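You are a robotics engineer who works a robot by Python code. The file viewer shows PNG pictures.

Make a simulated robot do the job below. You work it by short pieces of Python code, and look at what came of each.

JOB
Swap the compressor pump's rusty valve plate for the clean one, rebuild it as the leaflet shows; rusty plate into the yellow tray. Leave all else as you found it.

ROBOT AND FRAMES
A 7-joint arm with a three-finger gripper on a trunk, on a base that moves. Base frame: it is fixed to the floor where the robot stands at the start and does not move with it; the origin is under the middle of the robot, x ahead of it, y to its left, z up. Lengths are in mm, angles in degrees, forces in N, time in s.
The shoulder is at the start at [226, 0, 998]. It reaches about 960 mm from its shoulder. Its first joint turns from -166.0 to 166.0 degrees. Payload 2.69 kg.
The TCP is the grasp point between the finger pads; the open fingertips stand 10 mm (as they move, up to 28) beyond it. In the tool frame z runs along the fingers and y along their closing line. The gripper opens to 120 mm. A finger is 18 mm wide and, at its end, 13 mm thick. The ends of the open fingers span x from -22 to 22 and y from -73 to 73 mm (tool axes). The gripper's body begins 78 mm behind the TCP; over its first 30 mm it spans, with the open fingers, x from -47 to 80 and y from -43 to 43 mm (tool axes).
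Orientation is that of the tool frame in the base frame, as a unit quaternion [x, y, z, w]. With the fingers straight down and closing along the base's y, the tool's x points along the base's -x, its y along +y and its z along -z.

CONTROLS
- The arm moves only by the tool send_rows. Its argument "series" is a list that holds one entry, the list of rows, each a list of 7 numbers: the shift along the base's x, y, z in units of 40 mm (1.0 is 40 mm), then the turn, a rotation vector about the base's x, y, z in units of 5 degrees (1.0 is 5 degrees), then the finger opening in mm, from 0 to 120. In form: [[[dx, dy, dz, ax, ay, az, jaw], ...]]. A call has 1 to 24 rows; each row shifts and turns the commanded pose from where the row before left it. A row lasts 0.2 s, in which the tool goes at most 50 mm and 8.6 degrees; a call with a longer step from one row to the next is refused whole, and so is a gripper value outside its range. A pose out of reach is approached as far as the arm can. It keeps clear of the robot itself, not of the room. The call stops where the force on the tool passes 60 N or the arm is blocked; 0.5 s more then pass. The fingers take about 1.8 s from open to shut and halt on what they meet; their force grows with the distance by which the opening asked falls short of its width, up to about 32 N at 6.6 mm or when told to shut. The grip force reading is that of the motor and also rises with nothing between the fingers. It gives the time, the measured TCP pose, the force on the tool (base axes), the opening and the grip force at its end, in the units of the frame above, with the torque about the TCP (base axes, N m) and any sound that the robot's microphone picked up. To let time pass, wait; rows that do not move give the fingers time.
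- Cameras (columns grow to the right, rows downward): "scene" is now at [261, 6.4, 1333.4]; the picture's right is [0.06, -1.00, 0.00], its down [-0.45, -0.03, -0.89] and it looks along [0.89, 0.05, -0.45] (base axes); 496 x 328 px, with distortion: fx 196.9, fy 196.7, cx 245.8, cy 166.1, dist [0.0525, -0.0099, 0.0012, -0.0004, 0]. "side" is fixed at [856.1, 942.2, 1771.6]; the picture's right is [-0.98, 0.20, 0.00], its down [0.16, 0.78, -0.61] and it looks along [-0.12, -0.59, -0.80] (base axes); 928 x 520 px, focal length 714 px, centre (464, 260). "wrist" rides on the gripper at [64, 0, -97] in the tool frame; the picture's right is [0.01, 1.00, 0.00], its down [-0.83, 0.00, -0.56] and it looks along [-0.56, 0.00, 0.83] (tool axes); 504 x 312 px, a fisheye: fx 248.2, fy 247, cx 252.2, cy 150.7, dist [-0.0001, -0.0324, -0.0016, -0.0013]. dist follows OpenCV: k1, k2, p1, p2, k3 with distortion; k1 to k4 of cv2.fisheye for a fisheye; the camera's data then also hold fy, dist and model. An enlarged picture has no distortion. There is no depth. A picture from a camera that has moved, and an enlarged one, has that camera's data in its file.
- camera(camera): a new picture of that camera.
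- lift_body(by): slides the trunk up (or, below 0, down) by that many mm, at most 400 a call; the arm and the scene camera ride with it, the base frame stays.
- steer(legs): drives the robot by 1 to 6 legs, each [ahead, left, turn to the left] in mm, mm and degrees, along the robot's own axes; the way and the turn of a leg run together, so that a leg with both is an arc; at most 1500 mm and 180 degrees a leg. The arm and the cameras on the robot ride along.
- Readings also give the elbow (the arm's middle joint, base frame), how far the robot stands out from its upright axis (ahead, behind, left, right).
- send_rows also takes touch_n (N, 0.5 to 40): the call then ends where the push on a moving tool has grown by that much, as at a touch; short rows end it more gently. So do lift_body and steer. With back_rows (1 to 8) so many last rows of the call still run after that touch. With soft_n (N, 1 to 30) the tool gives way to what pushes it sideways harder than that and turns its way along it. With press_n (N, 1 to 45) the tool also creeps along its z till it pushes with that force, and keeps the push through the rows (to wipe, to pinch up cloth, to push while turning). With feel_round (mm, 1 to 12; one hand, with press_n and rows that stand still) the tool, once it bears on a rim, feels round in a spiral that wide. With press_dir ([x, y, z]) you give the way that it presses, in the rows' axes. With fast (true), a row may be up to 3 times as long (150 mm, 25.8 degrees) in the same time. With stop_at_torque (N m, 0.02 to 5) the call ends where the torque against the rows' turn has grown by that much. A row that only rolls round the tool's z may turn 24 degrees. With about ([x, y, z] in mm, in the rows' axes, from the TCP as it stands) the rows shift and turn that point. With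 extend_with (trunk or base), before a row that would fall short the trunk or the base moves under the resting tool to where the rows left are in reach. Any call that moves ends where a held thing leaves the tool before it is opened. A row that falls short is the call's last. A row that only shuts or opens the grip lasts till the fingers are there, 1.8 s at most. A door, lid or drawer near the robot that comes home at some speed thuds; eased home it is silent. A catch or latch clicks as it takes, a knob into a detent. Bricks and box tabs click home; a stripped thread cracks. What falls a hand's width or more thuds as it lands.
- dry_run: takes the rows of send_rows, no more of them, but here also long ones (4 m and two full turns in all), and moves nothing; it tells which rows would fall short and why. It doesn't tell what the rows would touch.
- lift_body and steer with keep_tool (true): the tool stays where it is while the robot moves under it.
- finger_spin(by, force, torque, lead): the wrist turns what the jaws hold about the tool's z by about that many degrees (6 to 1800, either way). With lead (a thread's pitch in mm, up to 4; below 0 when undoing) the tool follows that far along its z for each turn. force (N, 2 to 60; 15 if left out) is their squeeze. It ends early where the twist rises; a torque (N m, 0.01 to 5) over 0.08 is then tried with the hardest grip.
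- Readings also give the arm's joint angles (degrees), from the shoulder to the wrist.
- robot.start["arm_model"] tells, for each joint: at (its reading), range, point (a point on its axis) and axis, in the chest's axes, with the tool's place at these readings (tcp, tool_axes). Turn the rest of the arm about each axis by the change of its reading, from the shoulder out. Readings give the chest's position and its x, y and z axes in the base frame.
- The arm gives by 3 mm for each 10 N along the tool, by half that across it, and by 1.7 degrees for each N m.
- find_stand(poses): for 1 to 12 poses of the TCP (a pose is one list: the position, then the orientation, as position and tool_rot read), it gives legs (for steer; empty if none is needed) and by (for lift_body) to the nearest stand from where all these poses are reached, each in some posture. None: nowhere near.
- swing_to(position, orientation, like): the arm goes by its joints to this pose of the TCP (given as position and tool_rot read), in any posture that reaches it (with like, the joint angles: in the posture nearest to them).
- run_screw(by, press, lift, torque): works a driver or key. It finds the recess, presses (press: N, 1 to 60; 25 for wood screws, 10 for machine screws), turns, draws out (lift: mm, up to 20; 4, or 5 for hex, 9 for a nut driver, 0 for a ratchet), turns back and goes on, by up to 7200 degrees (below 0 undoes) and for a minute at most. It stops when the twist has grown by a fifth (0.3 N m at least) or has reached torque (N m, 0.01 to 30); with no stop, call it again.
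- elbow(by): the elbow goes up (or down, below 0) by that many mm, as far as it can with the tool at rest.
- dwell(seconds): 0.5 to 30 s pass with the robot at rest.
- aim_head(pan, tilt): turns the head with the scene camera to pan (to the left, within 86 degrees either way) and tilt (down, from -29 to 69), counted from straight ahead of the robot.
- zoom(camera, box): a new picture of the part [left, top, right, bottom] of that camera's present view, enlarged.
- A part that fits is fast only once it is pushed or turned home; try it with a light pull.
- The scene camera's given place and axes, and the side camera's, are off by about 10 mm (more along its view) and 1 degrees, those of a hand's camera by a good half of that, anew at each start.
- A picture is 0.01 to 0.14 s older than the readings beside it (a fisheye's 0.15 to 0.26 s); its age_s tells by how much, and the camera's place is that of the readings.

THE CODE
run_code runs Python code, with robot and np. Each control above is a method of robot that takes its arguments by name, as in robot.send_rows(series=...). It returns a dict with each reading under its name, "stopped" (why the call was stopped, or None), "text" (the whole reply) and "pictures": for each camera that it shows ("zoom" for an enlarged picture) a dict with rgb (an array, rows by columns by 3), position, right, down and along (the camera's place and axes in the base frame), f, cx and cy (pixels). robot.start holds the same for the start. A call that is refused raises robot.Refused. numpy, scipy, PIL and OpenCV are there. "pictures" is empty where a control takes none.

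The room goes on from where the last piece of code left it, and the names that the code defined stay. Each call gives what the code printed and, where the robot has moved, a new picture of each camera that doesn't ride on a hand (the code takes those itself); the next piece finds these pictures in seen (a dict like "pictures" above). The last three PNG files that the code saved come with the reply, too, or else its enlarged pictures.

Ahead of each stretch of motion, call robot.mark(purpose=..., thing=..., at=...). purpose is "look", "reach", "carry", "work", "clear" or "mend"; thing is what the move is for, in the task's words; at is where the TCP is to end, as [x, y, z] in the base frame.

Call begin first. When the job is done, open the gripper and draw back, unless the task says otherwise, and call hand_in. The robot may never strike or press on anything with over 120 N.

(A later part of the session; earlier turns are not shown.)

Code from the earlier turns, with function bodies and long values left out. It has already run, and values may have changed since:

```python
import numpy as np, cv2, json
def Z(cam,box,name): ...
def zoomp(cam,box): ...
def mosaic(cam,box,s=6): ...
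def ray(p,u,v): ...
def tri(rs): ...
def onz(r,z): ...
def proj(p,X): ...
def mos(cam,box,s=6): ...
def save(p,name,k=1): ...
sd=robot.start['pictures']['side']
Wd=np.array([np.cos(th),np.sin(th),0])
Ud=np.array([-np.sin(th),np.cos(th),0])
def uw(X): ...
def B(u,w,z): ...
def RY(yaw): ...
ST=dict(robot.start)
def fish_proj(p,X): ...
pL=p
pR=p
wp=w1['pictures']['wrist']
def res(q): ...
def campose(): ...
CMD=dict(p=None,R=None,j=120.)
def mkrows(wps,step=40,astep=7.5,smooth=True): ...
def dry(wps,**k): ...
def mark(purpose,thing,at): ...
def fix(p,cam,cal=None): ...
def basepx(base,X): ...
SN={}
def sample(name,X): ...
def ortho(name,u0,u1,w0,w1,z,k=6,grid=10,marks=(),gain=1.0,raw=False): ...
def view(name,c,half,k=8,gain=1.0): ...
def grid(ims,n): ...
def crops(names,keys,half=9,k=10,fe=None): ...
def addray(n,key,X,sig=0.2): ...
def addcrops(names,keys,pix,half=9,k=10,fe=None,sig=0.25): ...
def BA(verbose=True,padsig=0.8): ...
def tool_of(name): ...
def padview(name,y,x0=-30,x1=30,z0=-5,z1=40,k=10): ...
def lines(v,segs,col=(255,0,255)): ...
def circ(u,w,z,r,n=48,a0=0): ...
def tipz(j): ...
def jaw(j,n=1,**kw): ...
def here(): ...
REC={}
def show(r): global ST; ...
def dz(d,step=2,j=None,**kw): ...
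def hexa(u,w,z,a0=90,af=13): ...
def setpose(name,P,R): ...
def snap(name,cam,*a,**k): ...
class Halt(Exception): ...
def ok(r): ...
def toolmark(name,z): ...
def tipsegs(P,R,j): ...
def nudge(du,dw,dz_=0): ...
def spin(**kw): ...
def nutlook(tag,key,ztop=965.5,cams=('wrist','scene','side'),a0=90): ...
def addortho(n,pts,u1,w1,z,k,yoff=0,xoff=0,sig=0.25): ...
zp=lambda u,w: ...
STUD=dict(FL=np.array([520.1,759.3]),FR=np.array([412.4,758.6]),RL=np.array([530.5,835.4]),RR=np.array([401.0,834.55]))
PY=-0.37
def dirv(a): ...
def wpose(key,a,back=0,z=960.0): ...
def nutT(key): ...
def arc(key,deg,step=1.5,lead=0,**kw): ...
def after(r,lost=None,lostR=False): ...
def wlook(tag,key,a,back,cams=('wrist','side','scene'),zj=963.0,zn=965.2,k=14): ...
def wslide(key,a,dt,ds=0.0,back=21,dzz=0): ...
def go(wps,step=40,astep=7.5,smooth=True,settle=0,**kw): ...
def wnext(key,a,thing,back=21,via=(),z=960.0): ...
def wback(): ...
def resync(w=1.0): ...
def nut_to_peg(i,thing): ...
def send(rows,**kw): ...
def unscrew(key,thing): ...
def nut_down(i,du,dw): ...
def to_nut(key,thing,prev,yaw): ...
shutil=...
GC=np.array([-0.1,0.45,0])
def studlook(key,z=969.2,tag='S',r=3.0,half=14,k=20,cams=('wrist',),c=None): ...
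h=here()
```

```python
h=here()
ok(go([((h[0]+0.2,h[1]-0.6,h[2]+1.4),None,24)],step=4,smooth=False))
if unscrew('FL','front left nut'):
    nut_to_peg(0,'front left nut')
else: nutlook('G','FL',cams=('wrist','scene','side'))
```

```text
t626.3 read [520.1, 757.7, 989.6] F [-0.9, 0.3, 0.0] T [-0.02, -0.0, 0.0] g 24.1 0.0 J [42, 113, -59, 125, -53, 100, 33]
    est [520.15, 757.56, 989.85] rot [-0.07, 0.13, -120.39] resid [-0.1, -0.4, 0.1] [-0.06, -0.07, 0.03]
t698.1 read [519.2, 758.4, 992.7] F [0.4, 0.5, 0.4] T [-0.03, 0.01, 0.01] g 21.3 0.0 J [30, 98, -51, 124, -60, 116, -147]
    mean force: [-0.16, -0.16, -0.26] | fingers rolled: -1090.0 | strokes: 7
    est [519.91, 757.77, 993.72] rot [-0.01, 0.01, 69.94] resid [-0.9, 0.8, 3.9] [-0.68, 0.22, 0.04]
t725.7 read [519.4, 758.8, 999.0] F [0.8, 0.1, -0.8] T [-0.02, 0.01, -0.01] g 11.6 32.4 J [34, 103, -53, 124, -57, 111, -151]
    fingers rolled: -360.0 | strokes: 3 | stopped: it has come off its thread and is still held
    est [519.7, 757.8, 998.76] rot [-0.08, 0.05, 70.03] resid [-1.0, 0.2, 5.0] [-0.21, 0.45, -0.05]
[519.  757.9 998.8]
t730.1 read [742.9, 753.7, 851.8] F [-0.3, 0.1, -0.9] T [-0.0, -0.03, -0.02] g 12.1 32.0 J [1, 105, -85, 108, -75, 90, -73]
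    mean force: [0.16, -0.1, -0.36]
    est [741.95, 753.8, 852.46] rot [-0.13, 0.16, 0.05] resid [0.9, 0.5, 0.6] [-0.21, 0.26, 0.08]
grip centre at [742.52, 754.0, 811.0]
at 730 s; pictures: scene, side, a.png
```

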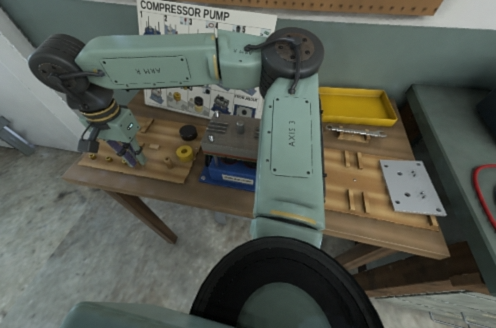

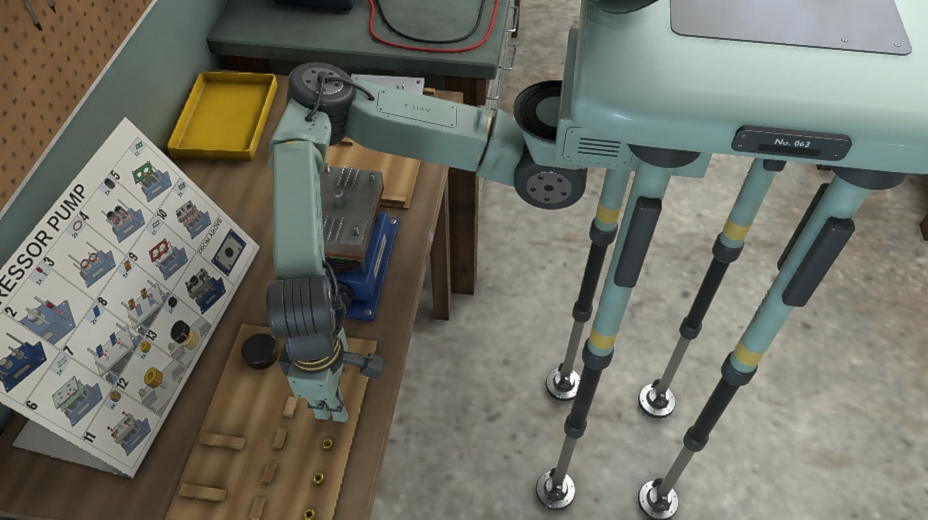

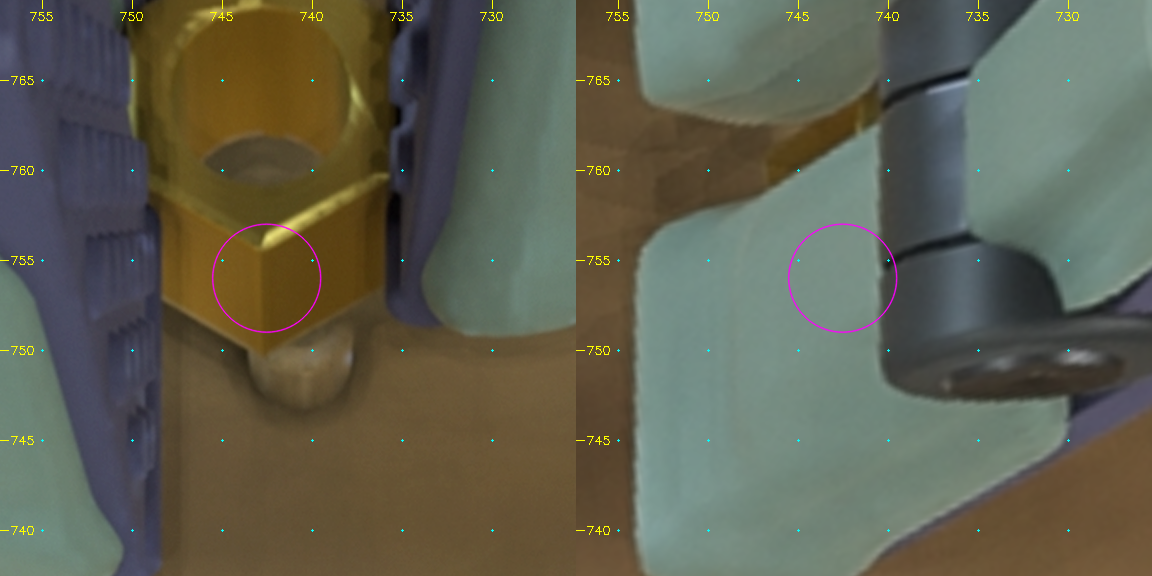

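```python
print(nut_down(0,-1.6,-1.2))
print('leaflet left bottom',uw(onz(ray(sd,133,477),800)))
def wall(name,p0,p1,z0,z1,k=14):
    p0=np.array(p0,float);p1=np.array(p1,float);L=np.linalg.norm(p1-p0); s=(np.arange(int(L*k))+.5)/k/L; zs=z1-(np.arange(int((z1-z0)*k))+.5)/k
    SS,ZZ=np.meshgrid(s,zs); UU=p0[0]+SS*(p1[0]-p0[0]); WW=p0[1]+SS*(p1[1]-p0[1])
    im=sample(name,UU[...,None]*Ud+WW[...,None]*Wd+ZZ[...,None]*np.array([0,0,1.])).copy()
    for z in range(int(np.ceil(z0/2)*2),int(z1),2):
        y=int((z1-z)*k); cv2.line(im,(0,y),(14,y),(255,255,0),1); cv2.putText(im,str(z),(16,y+4),0,.4,(255,255,0),1)
    return im
save(grid([wall('side0',(541.7,785),(541.95,745),915,960),wall('sceneA',(500,748.2),(460,747.9),915,960)],2),'b.png')
```

```text
t730.8 read [739.6, 753.5, 849.6] F [-0.5, -0.0, 0.2] T [-0.01, -0.03, -0.02] g 12.1 32.0 J [1, 104, -85, 109, -75, 90, -72]
    est [740.24, 752.88, 849.59] rot [-0.13, 0.2, 0.04] resid [-0.3, 0.6, 0.3] [-0.01, 0.11, -0.04]
t732.5 read [741.4, 753.4, 839.2] F [-0.5, 0.7, 0.6] T [0.01, -0.03, -0.02] g 12.1 31.9 J [1, 104, -86, 110, -76, 89, -72]
    stopped in row 6: the force on the tool changed by as much as was asked; the commanded pose now lies on the row's line, as far along as the tool got
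    est [740.2, 753.01, 839.84] rot [-0.13, 0.22, 0.04] resid [-0.1, 0.3, 6.3] [0.0, 0.04, 0.0]
grip centre at [740.73, 753.16, 817.0]
stopped in row 6: the force on the tool changed by as much as was asked; the commanded pose now lies on the row's line, as far along as the tool got
leaflet left bottom [ 868.7 1009.9  800. ]
at 732 s; pictures: scene, side, a.png, b.png
```

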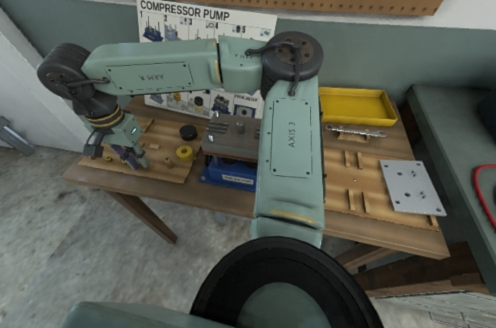

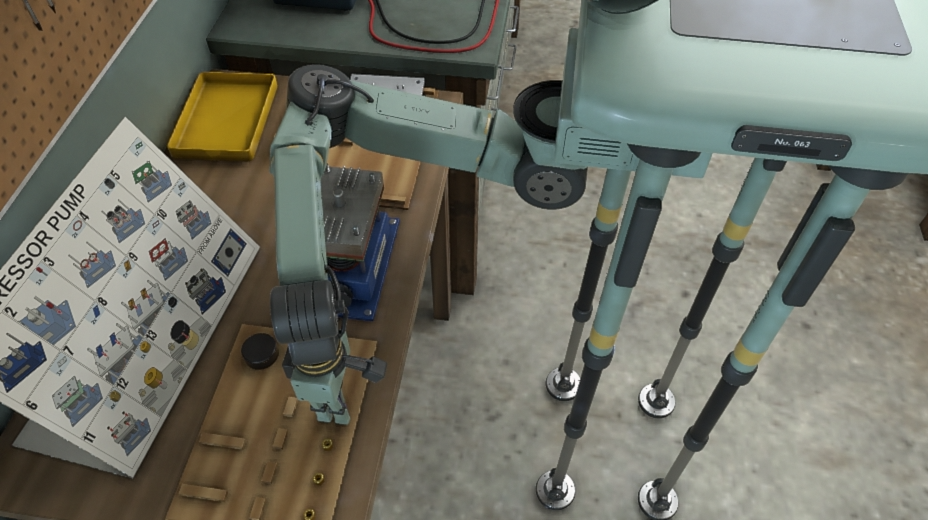

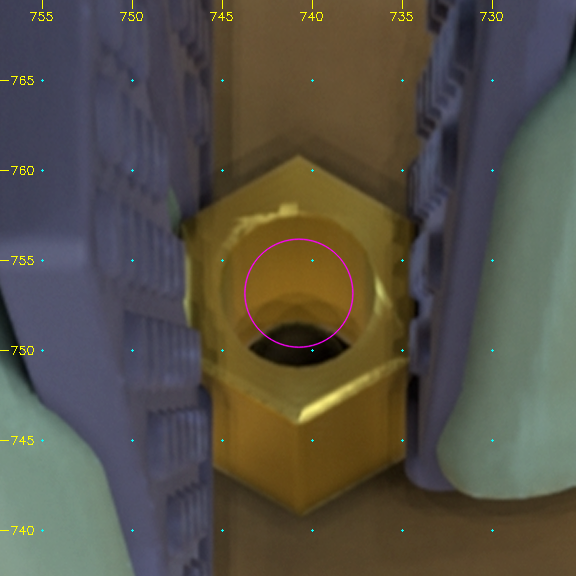

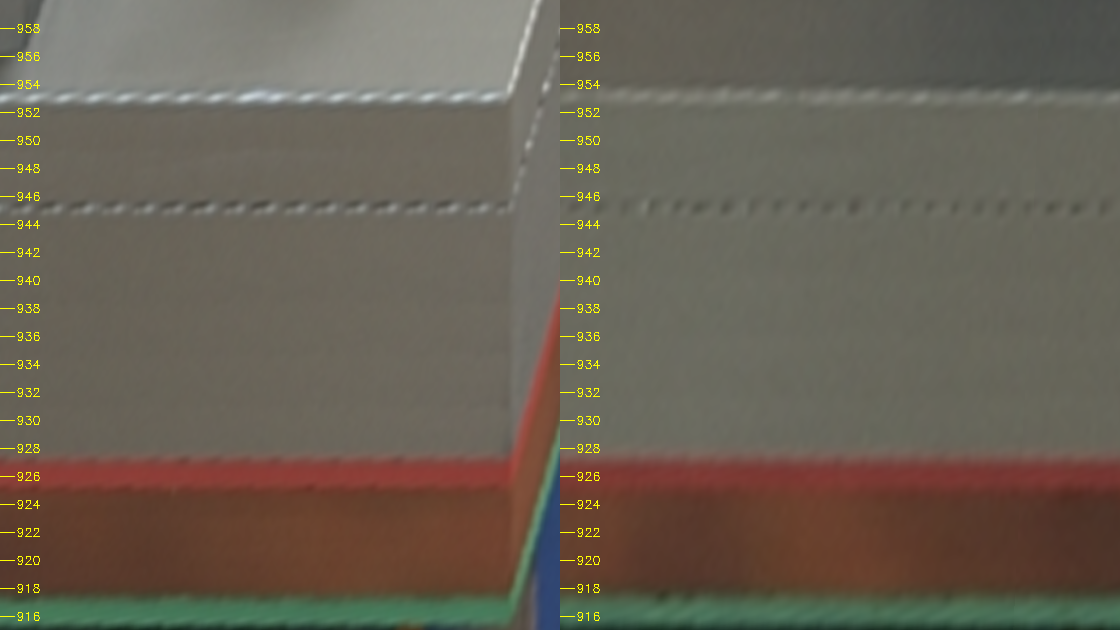

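```python
h=here(); mark('clear','front left nut',(h[0],h[1],870)); ok(jaw(24))
HY=-90+PY
mark('reach','cylinder head',(466.2,797,951))
ok(go([((h[0],h[1],872),None,24,18),((660,775,1005),-45,112),((466.2,796.6,1010),HY,112),((466.2,796.6,975),HY,112,12)],step=48,astep=8.4,settle=2))
snap('P','wrist',380,550,735,860,940,975)
P,R=CMD['p'],CMD['R']; m=uw(P+R.apply(GC))
save(ortho('P',380,550,730,865,953.3,7,10,marks=[(m[0],m[1],1)]),'a.png')
```

```text
t733.0 read [741.4, 753.4, 839.2] F [-0.4, 0.3, 0.7] T [0.02, 0.0, 0.01] g 24.2 0.0 J [1, 104, -86, 110, -76, 89, -72]
    mean force: [-0.19, 0.25, 0.17]
    est [740.2, 753.01, 839.84] rot [-0.13, 0.22, 0.04] resid [-0.1, 0.2, -0.0] [-0.01, -0.03, 0.0]
t737.3 read [467.0, 796.4, 975.0] F [-0.5, 0.2, -0.5] T [0.0, 0.0, -0.03] g 111.6 0.0 J [51, 112, -62, 124, -56, 99, -10]
    mean force: [0.2, 0.19, 0.01]
    est [466.4, 796.52, 975.26] rot [0.2, -0.02, -90.33] resid [0.3, -0.1, 0.4] [0.27, 0.23, 0.08]
at 737 s; pictures: scene, side, a.png
```

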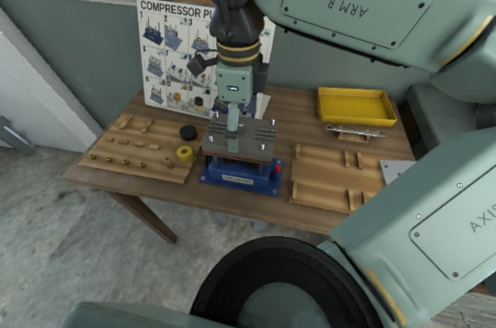

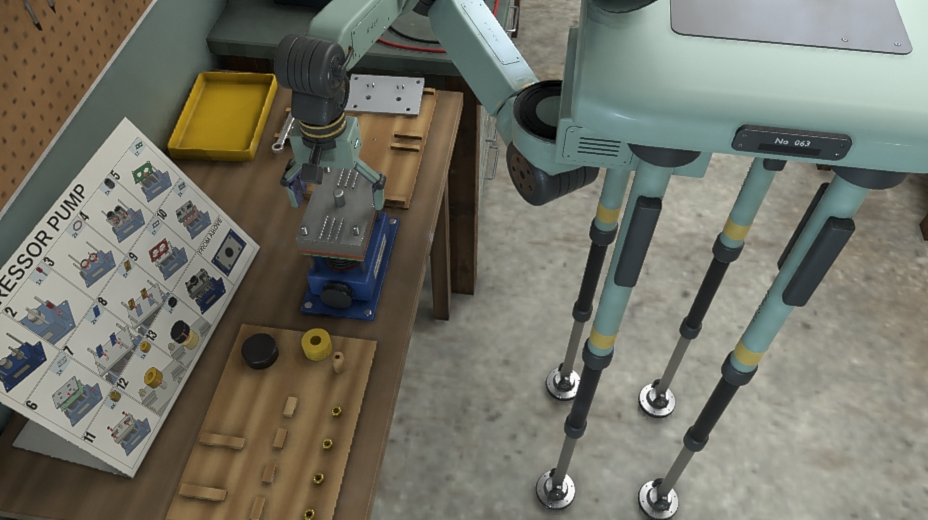

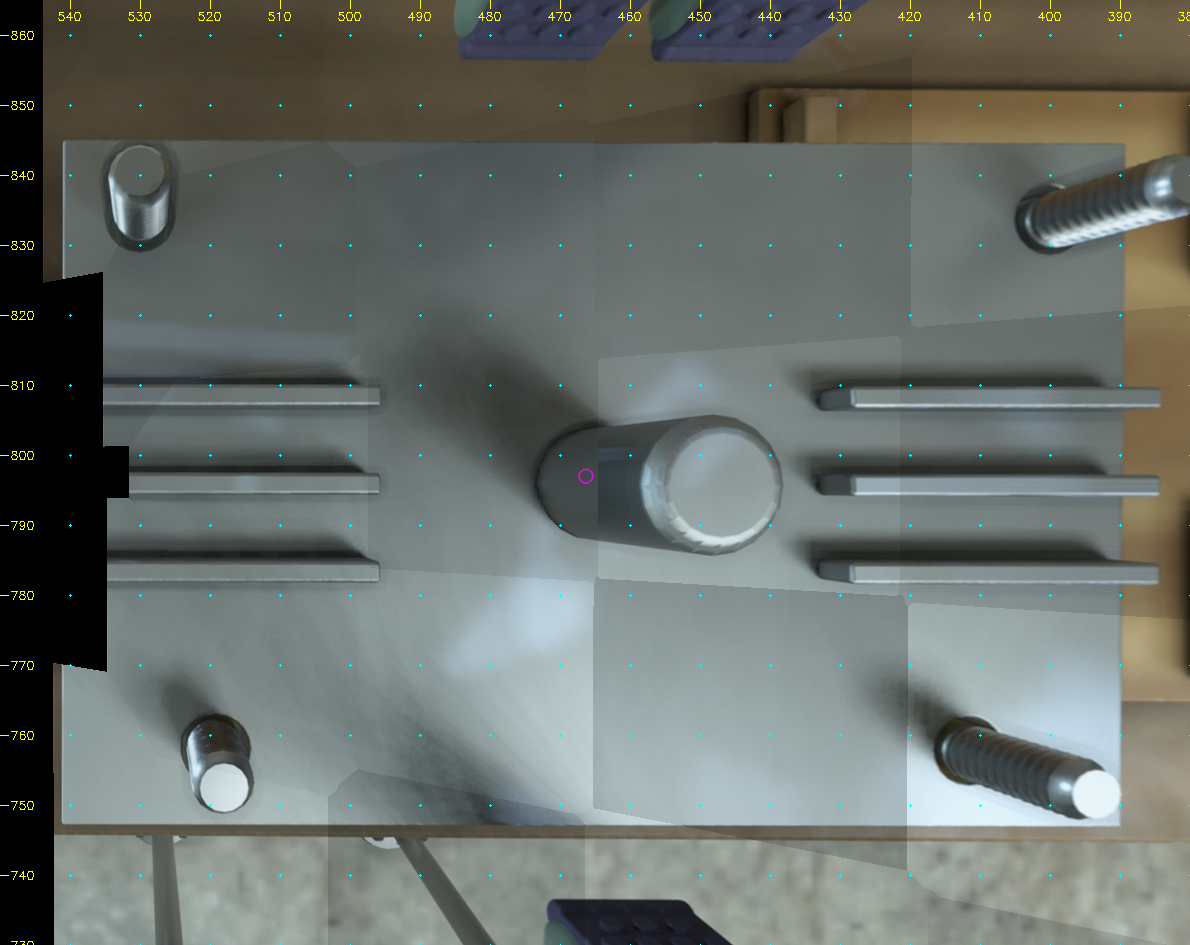

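```python
h=here()
ok(go([((h[0]-0.8,h[1]-0.5,951),HY+0.15,106)],step=8))
ok(jaw(88,2))
REC['head_on']=(here(),CMD['R'])
snap('Q','wrist',380,550,735,860,940,975); snap('sideQ','side',430,500,720,880,915,975)
save(grid([view('sideQ',(466,748,935),32,10,1.1),view('sideQ',(466,846,945),32,10,1.1)],2),'a.png')
```

```text
t738.8 read [466.6, 796.5, 950.5] F [0.9, -0.6, -0.4] T [-0.02, 0.03, 0.0] g 105.8 0.2 J [52, 111, -65, 126, -58, 97, -9]
    est [465.47, 796.35, 950.99] rot [-0.03, -0.11, -90.27] resid [-0.3, 0.7, -0.0] [0.15, -0.25, -0.14]
t739.8 read [466.6, 796.6, 950.6] F [-0.2, 0.1, 0.1] T [-0.03, 0.01, -0.03] g 98.5 31.6 J [52, 111, -65, 126, -58, 97, -9]
    mean force: [0.2, -0.1, -0.3]
    est [465.47, 796.35, 950.99] rot [-0.03, -0.11, -90.27] resid [-0.1, 0.5, 0.1] [0.07, -0.16, -0.1]
at 740 s; pictures: scene, side, a.png
```

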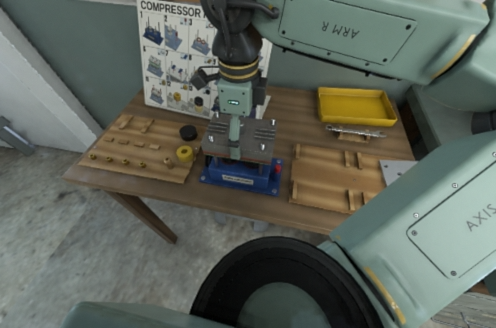

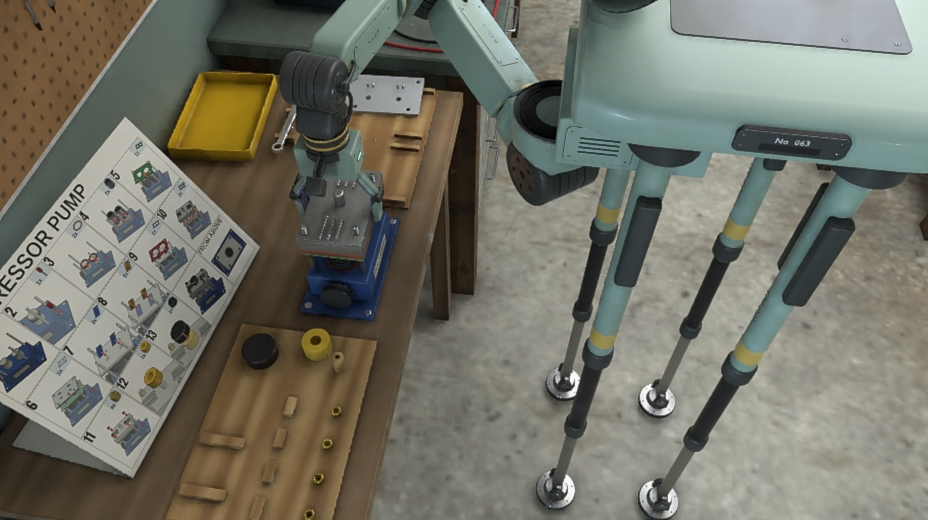

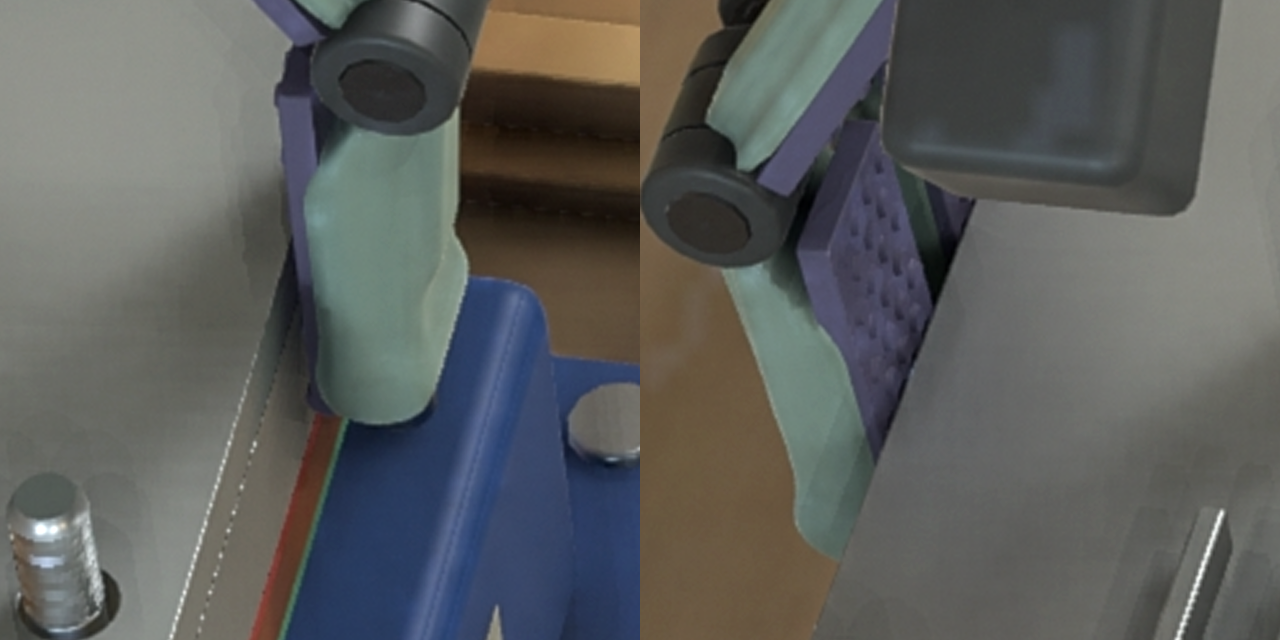

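```python
snap('Q','wrist',440,492,744,750,935,985); snap('Q','wrist',440,492,843,849,935,985)
snap('sceneQ','scene',430,500,720,760,915,975)
SN['pads120']=dict(cam='wrist',tiles=[pL,pR],base=wp,t=0)
save(grid([padview('Q',-48.9,-15,15,-35,10,12),padview('Q',48.7,-25,25,-35,10,12),padview('pads120',-60,-15,15,-42,15,10),padview('pads120',60,-25,25,-42,15,10)],4)[:,:,:],'a.png')
def wallu(name,u,w0,w1,z0,z1,k=14): return wall(name,(u,w1),(u,w0),z0,z1,k)
save(grid([wallu('sideQ',465.8+9,730,760,920,960),wall('sceneQ',(485,735),(447,735),920,960)],2),'b.png')
```

```text
at 740 s; pictures: b.png
```

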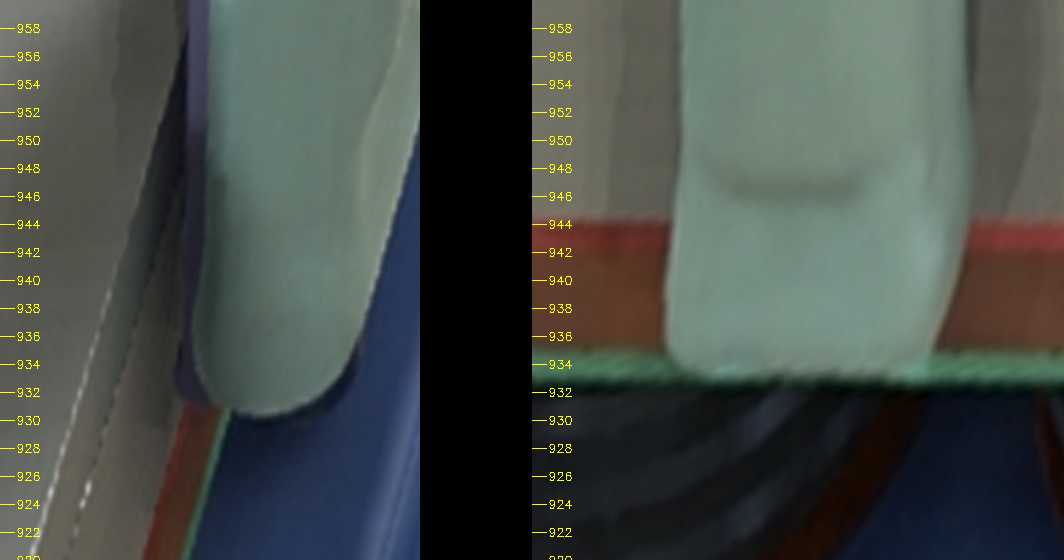

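View /workdir/runs/start0/a.png

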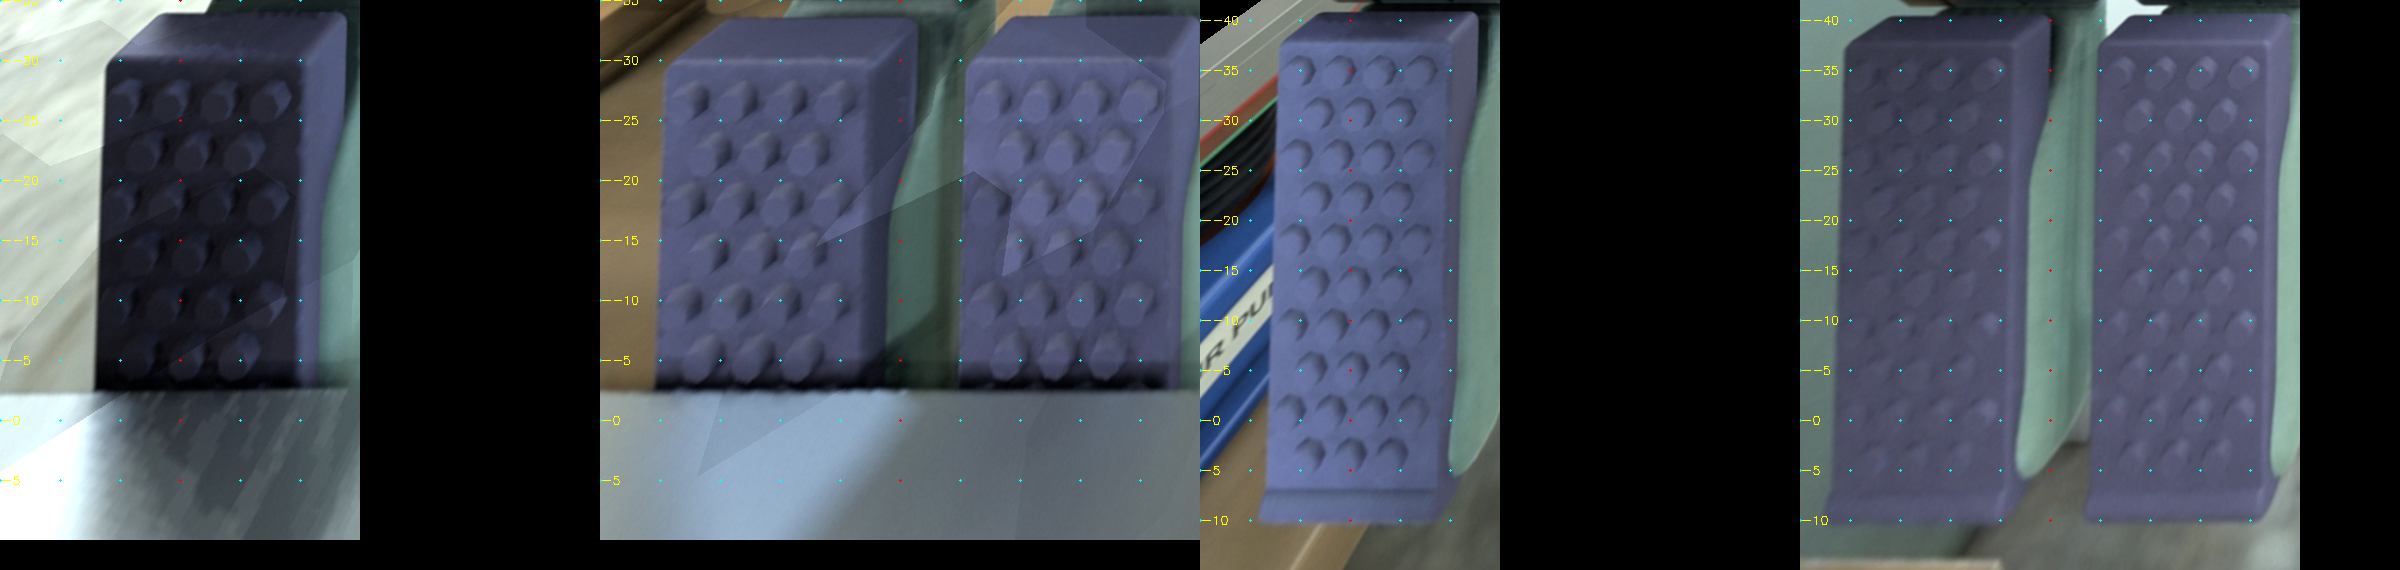

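```python
mark('carry','cylinder head',(842,905,837))
r=dz(52,5,touch_n=22)
snap('sideR','side',385,550,740,855,920,990); snap('sceneR','scene',385,550,740,855,920,990)
save(grid([view('sideR',(466,797,945),85,4.5,1.1),view('sceneR',(466,797,945),85,4.5,1.1)],2),'a.png')
```

```text
t742.4 read [468.5, 796.4, 1001.7] F [0.7, -0.2, -7.4] T [0.02, -0.02, 0.01] g 98.5 31.7 J [51, 114, -60, 121, -53, 101, -10]
    est [465.47, 796.35, 1002.99] rot [-0.03, -0.11, -90.27] (loaded)
at 742 s; pictures: scene, side, a.png
```

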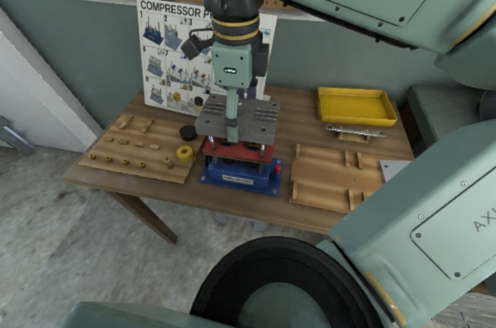

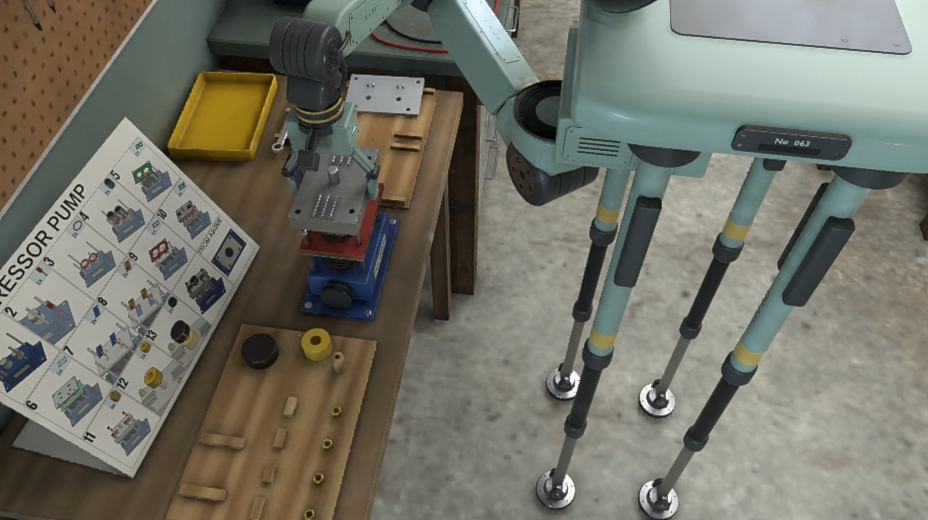

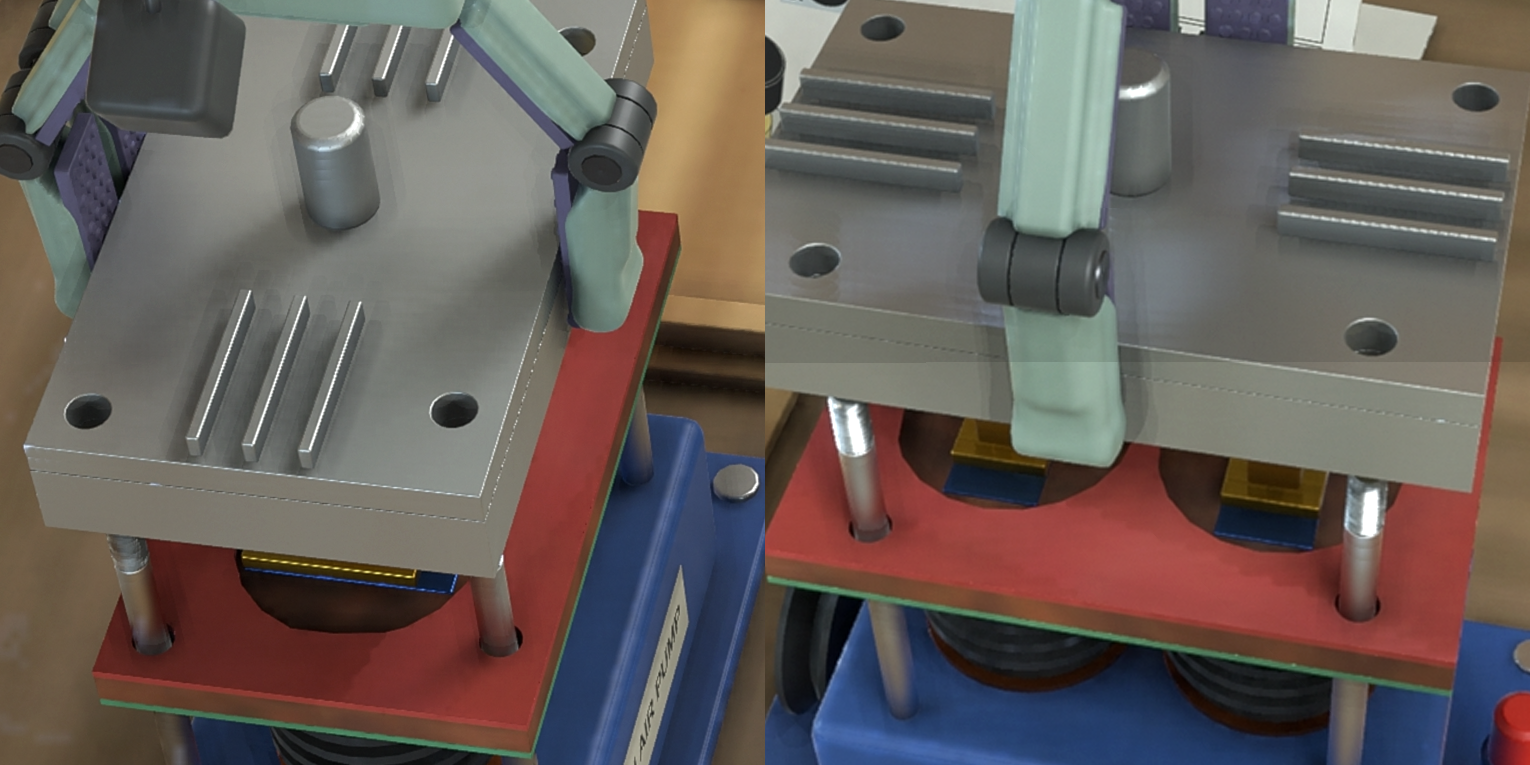

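```python
ok(go([((640,840,1003),-90,88,32),((842,906,915),-90,88,32),((842,906,846),-90,88,20)]))
r=dz(-20,2,touch_n=4)
snap('sideT','side',750,930,840,970,805,860)
save(view('sideT',(842,900,830),(110,70),5,1.1),'a.png')
```

```text
t747.5 read [842.8, 907.1, 845.9] F [0.3, 0.1, -8.0] T [-0.01, 0.01, -0.02] g 98.5 31.8 J [-17, 103, -95, 64, -76, 91, -10]
    est [842.0, 906.0, 846.0] rot [-0.0, -0.0, -90.0] (loaded)
t749.5 read [841.9, 905.6, 836.6] F [-0.4, -0.8, -6.6] T [-0.02, 0.02, 0.03] g 98.0 31.6 J [-16, 102, -96, 65, -77, 90, -9]
    stopped in row 8: the force on the tool changed by as much as was asked; the commanded pose now lies on the row's line, as far along as the tool got
    est [842.0, 905.77, 838.55] rot [0.08, 0.0, -90.23] resid [0.0, -0.6, 12.5] [0.09, 0.1, -0.42]
at 750 s; pictures: scene, side, a.png
```

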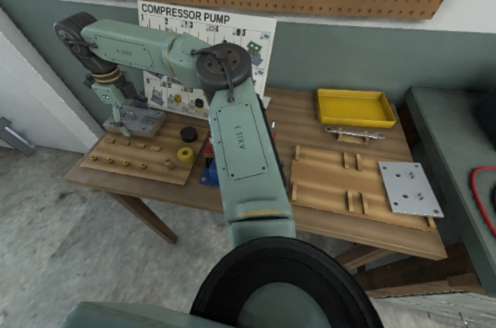

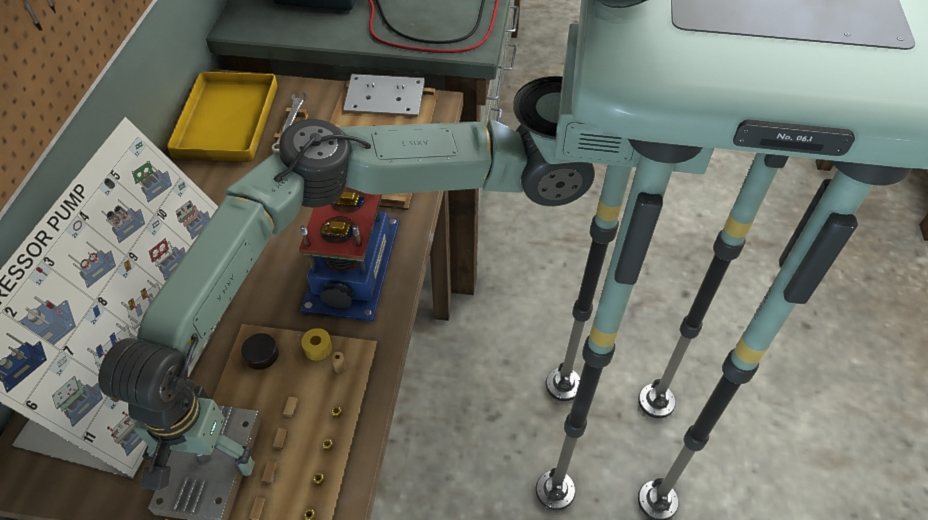

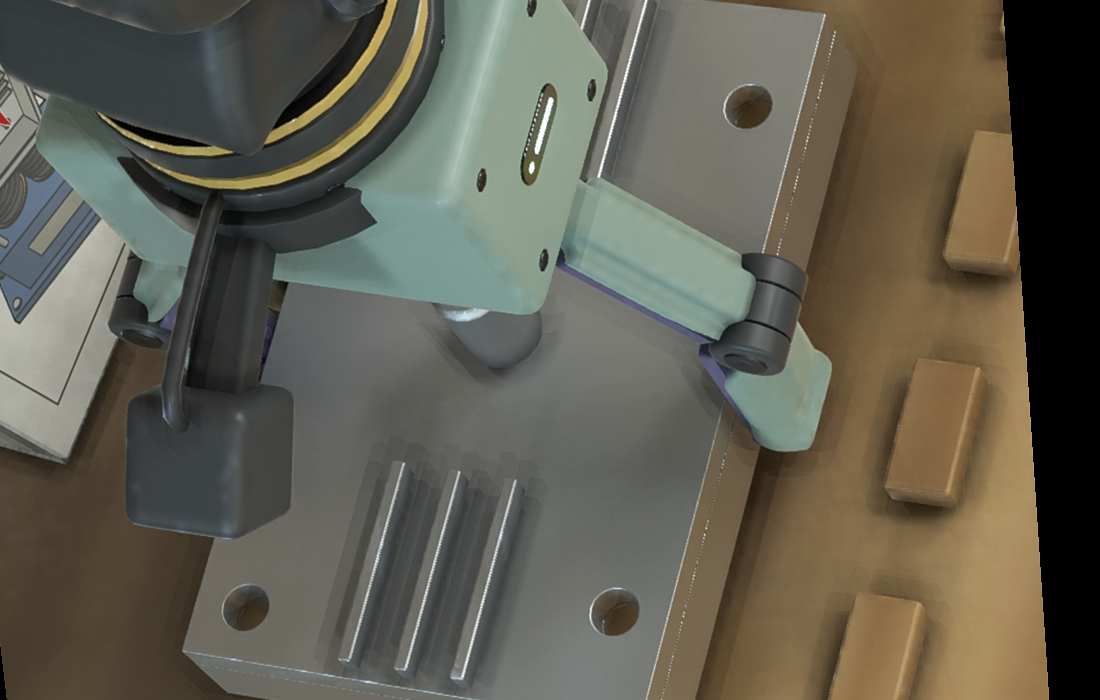

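```python
CMD['p'][2]=836.9
r=dz(-1.2,1.2); 
mark('clear','cylinder head',(842,906,900))
ok(jaw(110)); resync(0.6); REC['head_off']=(here(),CMD['R']); h=here()
mark('reach','red gasket',(466,796.5,945))
ok(go([((h[0],h[1],895),None,110,22),((660,840,1000),HY,110),((465.6,796.3,1002),HY,108),((465.6,796.3,958),HY,108,12)],step=48,settle=2))
snap('U','wrist',380,550,735,860,925,945)
P,R=CMD['p'],CMD['R']; m=uw(P+R.apply(GC))
save(ortho('U',380,550,730,865,927.3,8,10,marks=[(m[0],m[1],1)]),'a.png')
```

```text
t749.8 read [842.0, 905.7, 836.6] F [-0.6, -0.5, -5.6] T [-0.04, 0.04, 0.01] g 98.0 31.4 J [-16, 102, -96, 65, -77, 90, -9]
    est [842.0, 905.77, 835.7] rot [0.08, 0.0, -90.23] (loaded)
t751.0 read [842.4, 906.2, 836.0] F [0.2, 0.3, -0.2] T [0.02, -0.01, 0.0] g 109.7 0.1 J [-16, 102, -96, 65, -77, 90, -10]
    mean force: [-0.14, -0.01, -0.97]
    est [841.77, 906.01, 835.4] rot [0.08, 0.03, -90.19] resid [-0.4, 0.4, -0.4] [-0.06, 0.05, 0.13]
t755.3 read [466.4, 796.1, 956.3] F [-0.3, -1.2, -0.5] T [0.01, -0.0, -0.03] g 108.2 0.0 J [49, 106, -63, 127, -61, 100, -6]
    mean force: [0.26, -0.15, -0.63]
    est [465.77, 795.99, 957.4] rot [-0.0, 0.08, -90.43] resid [0.2, -0.4, -0.8] [-0.08, 0.08, -0.1]
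at 755 s; pictures: scene, side, a.png
```

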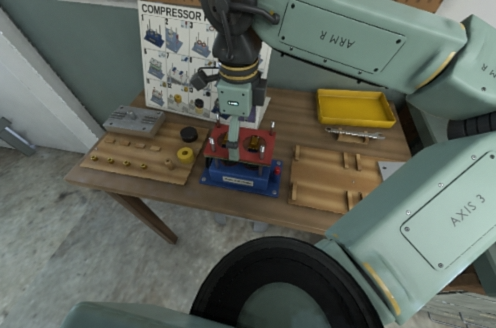

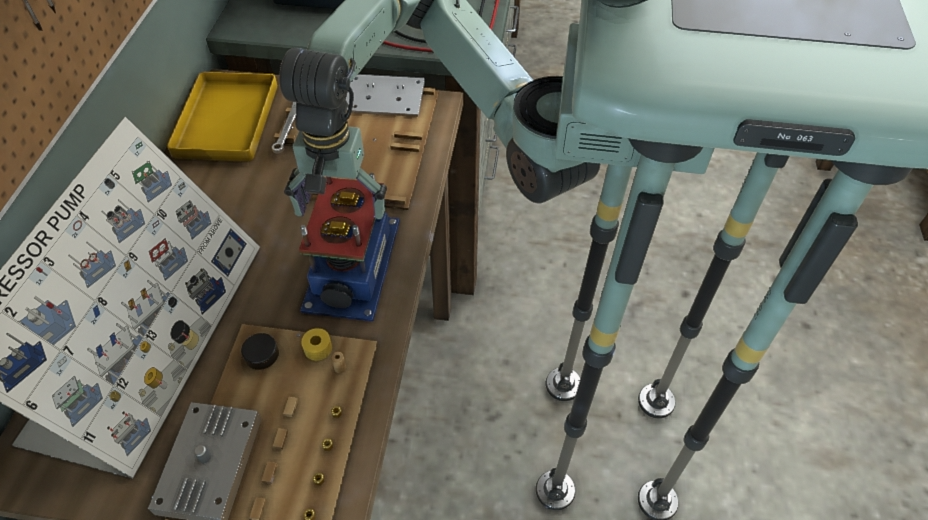

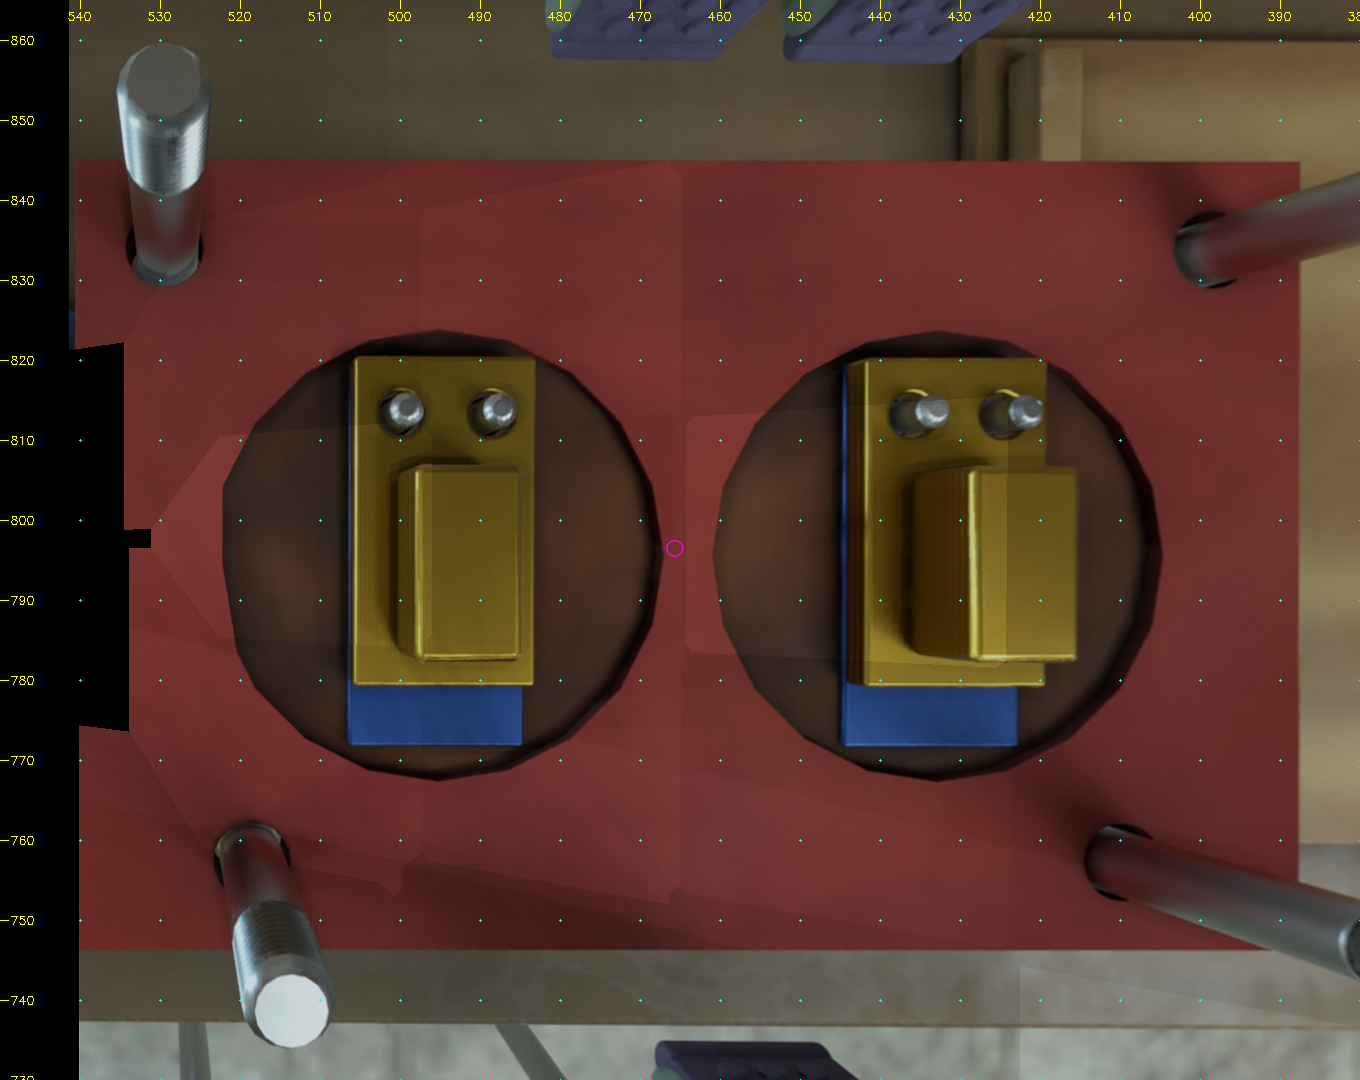

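```python
def edge_pos(name,z,p0,p1,width=6,ch=None,k=20):
    """strongest edge along the line p0->p1 (u,w), averaged over a band; returns the point"""
    p0=np.array(p0,float);p1=np.array(p1,float);L=np.linalg.norm(p1-p0);d=(p1-p0)/L;t=np.array([-d[1],d[0]])
    s=np.arange(0,L,1/k); q=np.linspace(-width/2,width/2,21); SS,QQ=np.meshgrid(s,q)
    UU=p0[0]+SS*d[0]+QQ*t[0]; WW=p0[1]+SS*d[1]+QQ*t[1]; ZZ=z(UU,WW) if callable(z) else np.full_like(UU,z)
    im=sample(name,UU[...,None]*Ud+WW[...,None]*Wd+ZZ[...,None]*np.array([0,0,1.])).astype(float).mean(0)
    from scipy.ndimage import gaussian_filter1d as gf
    if ch is None: g=np.linalg.norm(gf(im,3,axis=0,order=1),axis=1)
    else: g=gf(ch(im),3,order=1)
    g[:6]=0;g[-6:]=0; i=np.argmax(g); ww=np.clip(g[max(0,i-5):i+6]-g[i]*.5,0,None); sc=(s[max(0,i-5):i+6]*ww).sum()/ww.sum()
    return p0+d*sc
red=lambda im:-(im[:,0]-im[:,1])
def rect_meas(name,z,ch,us=(500,425),wc=796.0,half=48.8,true=97.6):
    P,R=SN[name]['cmd']; cam=uw(fix(SN[name]['base'],'wrist')['position'])
    a=[edge_pos(name,z,(u,wc+half-4),(u,wc+half+4),ch=ch)[1] for u in us]; b=[edge_pos(name,z,(u,wc-half+4),(u,wc-half-4),ch=ch)[1] for u in us]
    W=np.mean(a)-np.mean(b); D=(cam[2]-z)*true/W; c=cam[1]+((np.mean(a)+np.mean(b))/2-cam[1])*true/W
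    ang=-np.degrees(((a[0]-a[1])+(b[0]-b[1]))/2/(us[0]-us[1]))
    print('widths',np.round(np.array(a)-b,2).tolist(),'top at z_tool %.2f'%(D-(cam[2]-uw(P)[2])),'centre w - TCP w %.2f'%(c-uw(P)[1]),'yaw %.2f'%ang)
rect_meas('P',953.3,None); rect_meas('Q',953.3,None); rect_meas('U',927.3,red)
h=here()
ok(go([((h[0]-0.8,h[1]-0.3,h[2]-11.9),HY+0.35,104)],step=3.5,settle=2))
snap('V','wrist',410,515,742,752,925,930); snap('V','wrist',410,515,840,850,925,930)
rect_meas('V',927.3,red)
snap('sideV','side',430,500,720,880,915,945); snap('sceneV','scene',430,500,720,760,915,945)
save(grid([ortho('V',425,505,735,760,927.3,12,5),ortho('V',425,505,833,858,927.3,12,5),view('sideV',(470,746,927),(40,14),12,1.1)],1),'a.png')
```

```text
widths [97.64, 97.5] top at z_tool 22.00 centre w - TCP w -0.63 yaw -0.15
widths [97.81, 97.34] top at z_tool -2.29 centre w - TCP w -0.08 yaw -0.11
widths [98.75, 98.66] top at z_tool 28.71 centre w - TCP w -0.43 yaw -0.07
t757.3 read [466.7, 794.8, 944.0] F [-0.6, -0.5, 0.8] T [-0.0, -0.01, -0.03] g 103.9 0.0 J [50, 105, -64, 128, -62, 100, -6]
    mean force: [-0.03, 0.1, -0.17]
    est [465.49, 795.65, 944.81] rot [0.01, 0.06, -90.0] resid [1.1, -0.1, -1.5] [-0.08, 0.11, 0.04]
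widths [98.7, 98.62] top at z_tool 16.31 centre w - TCP w 0.28 yaw -0.12
at 757 s; pictures: scene, side, a.png
```

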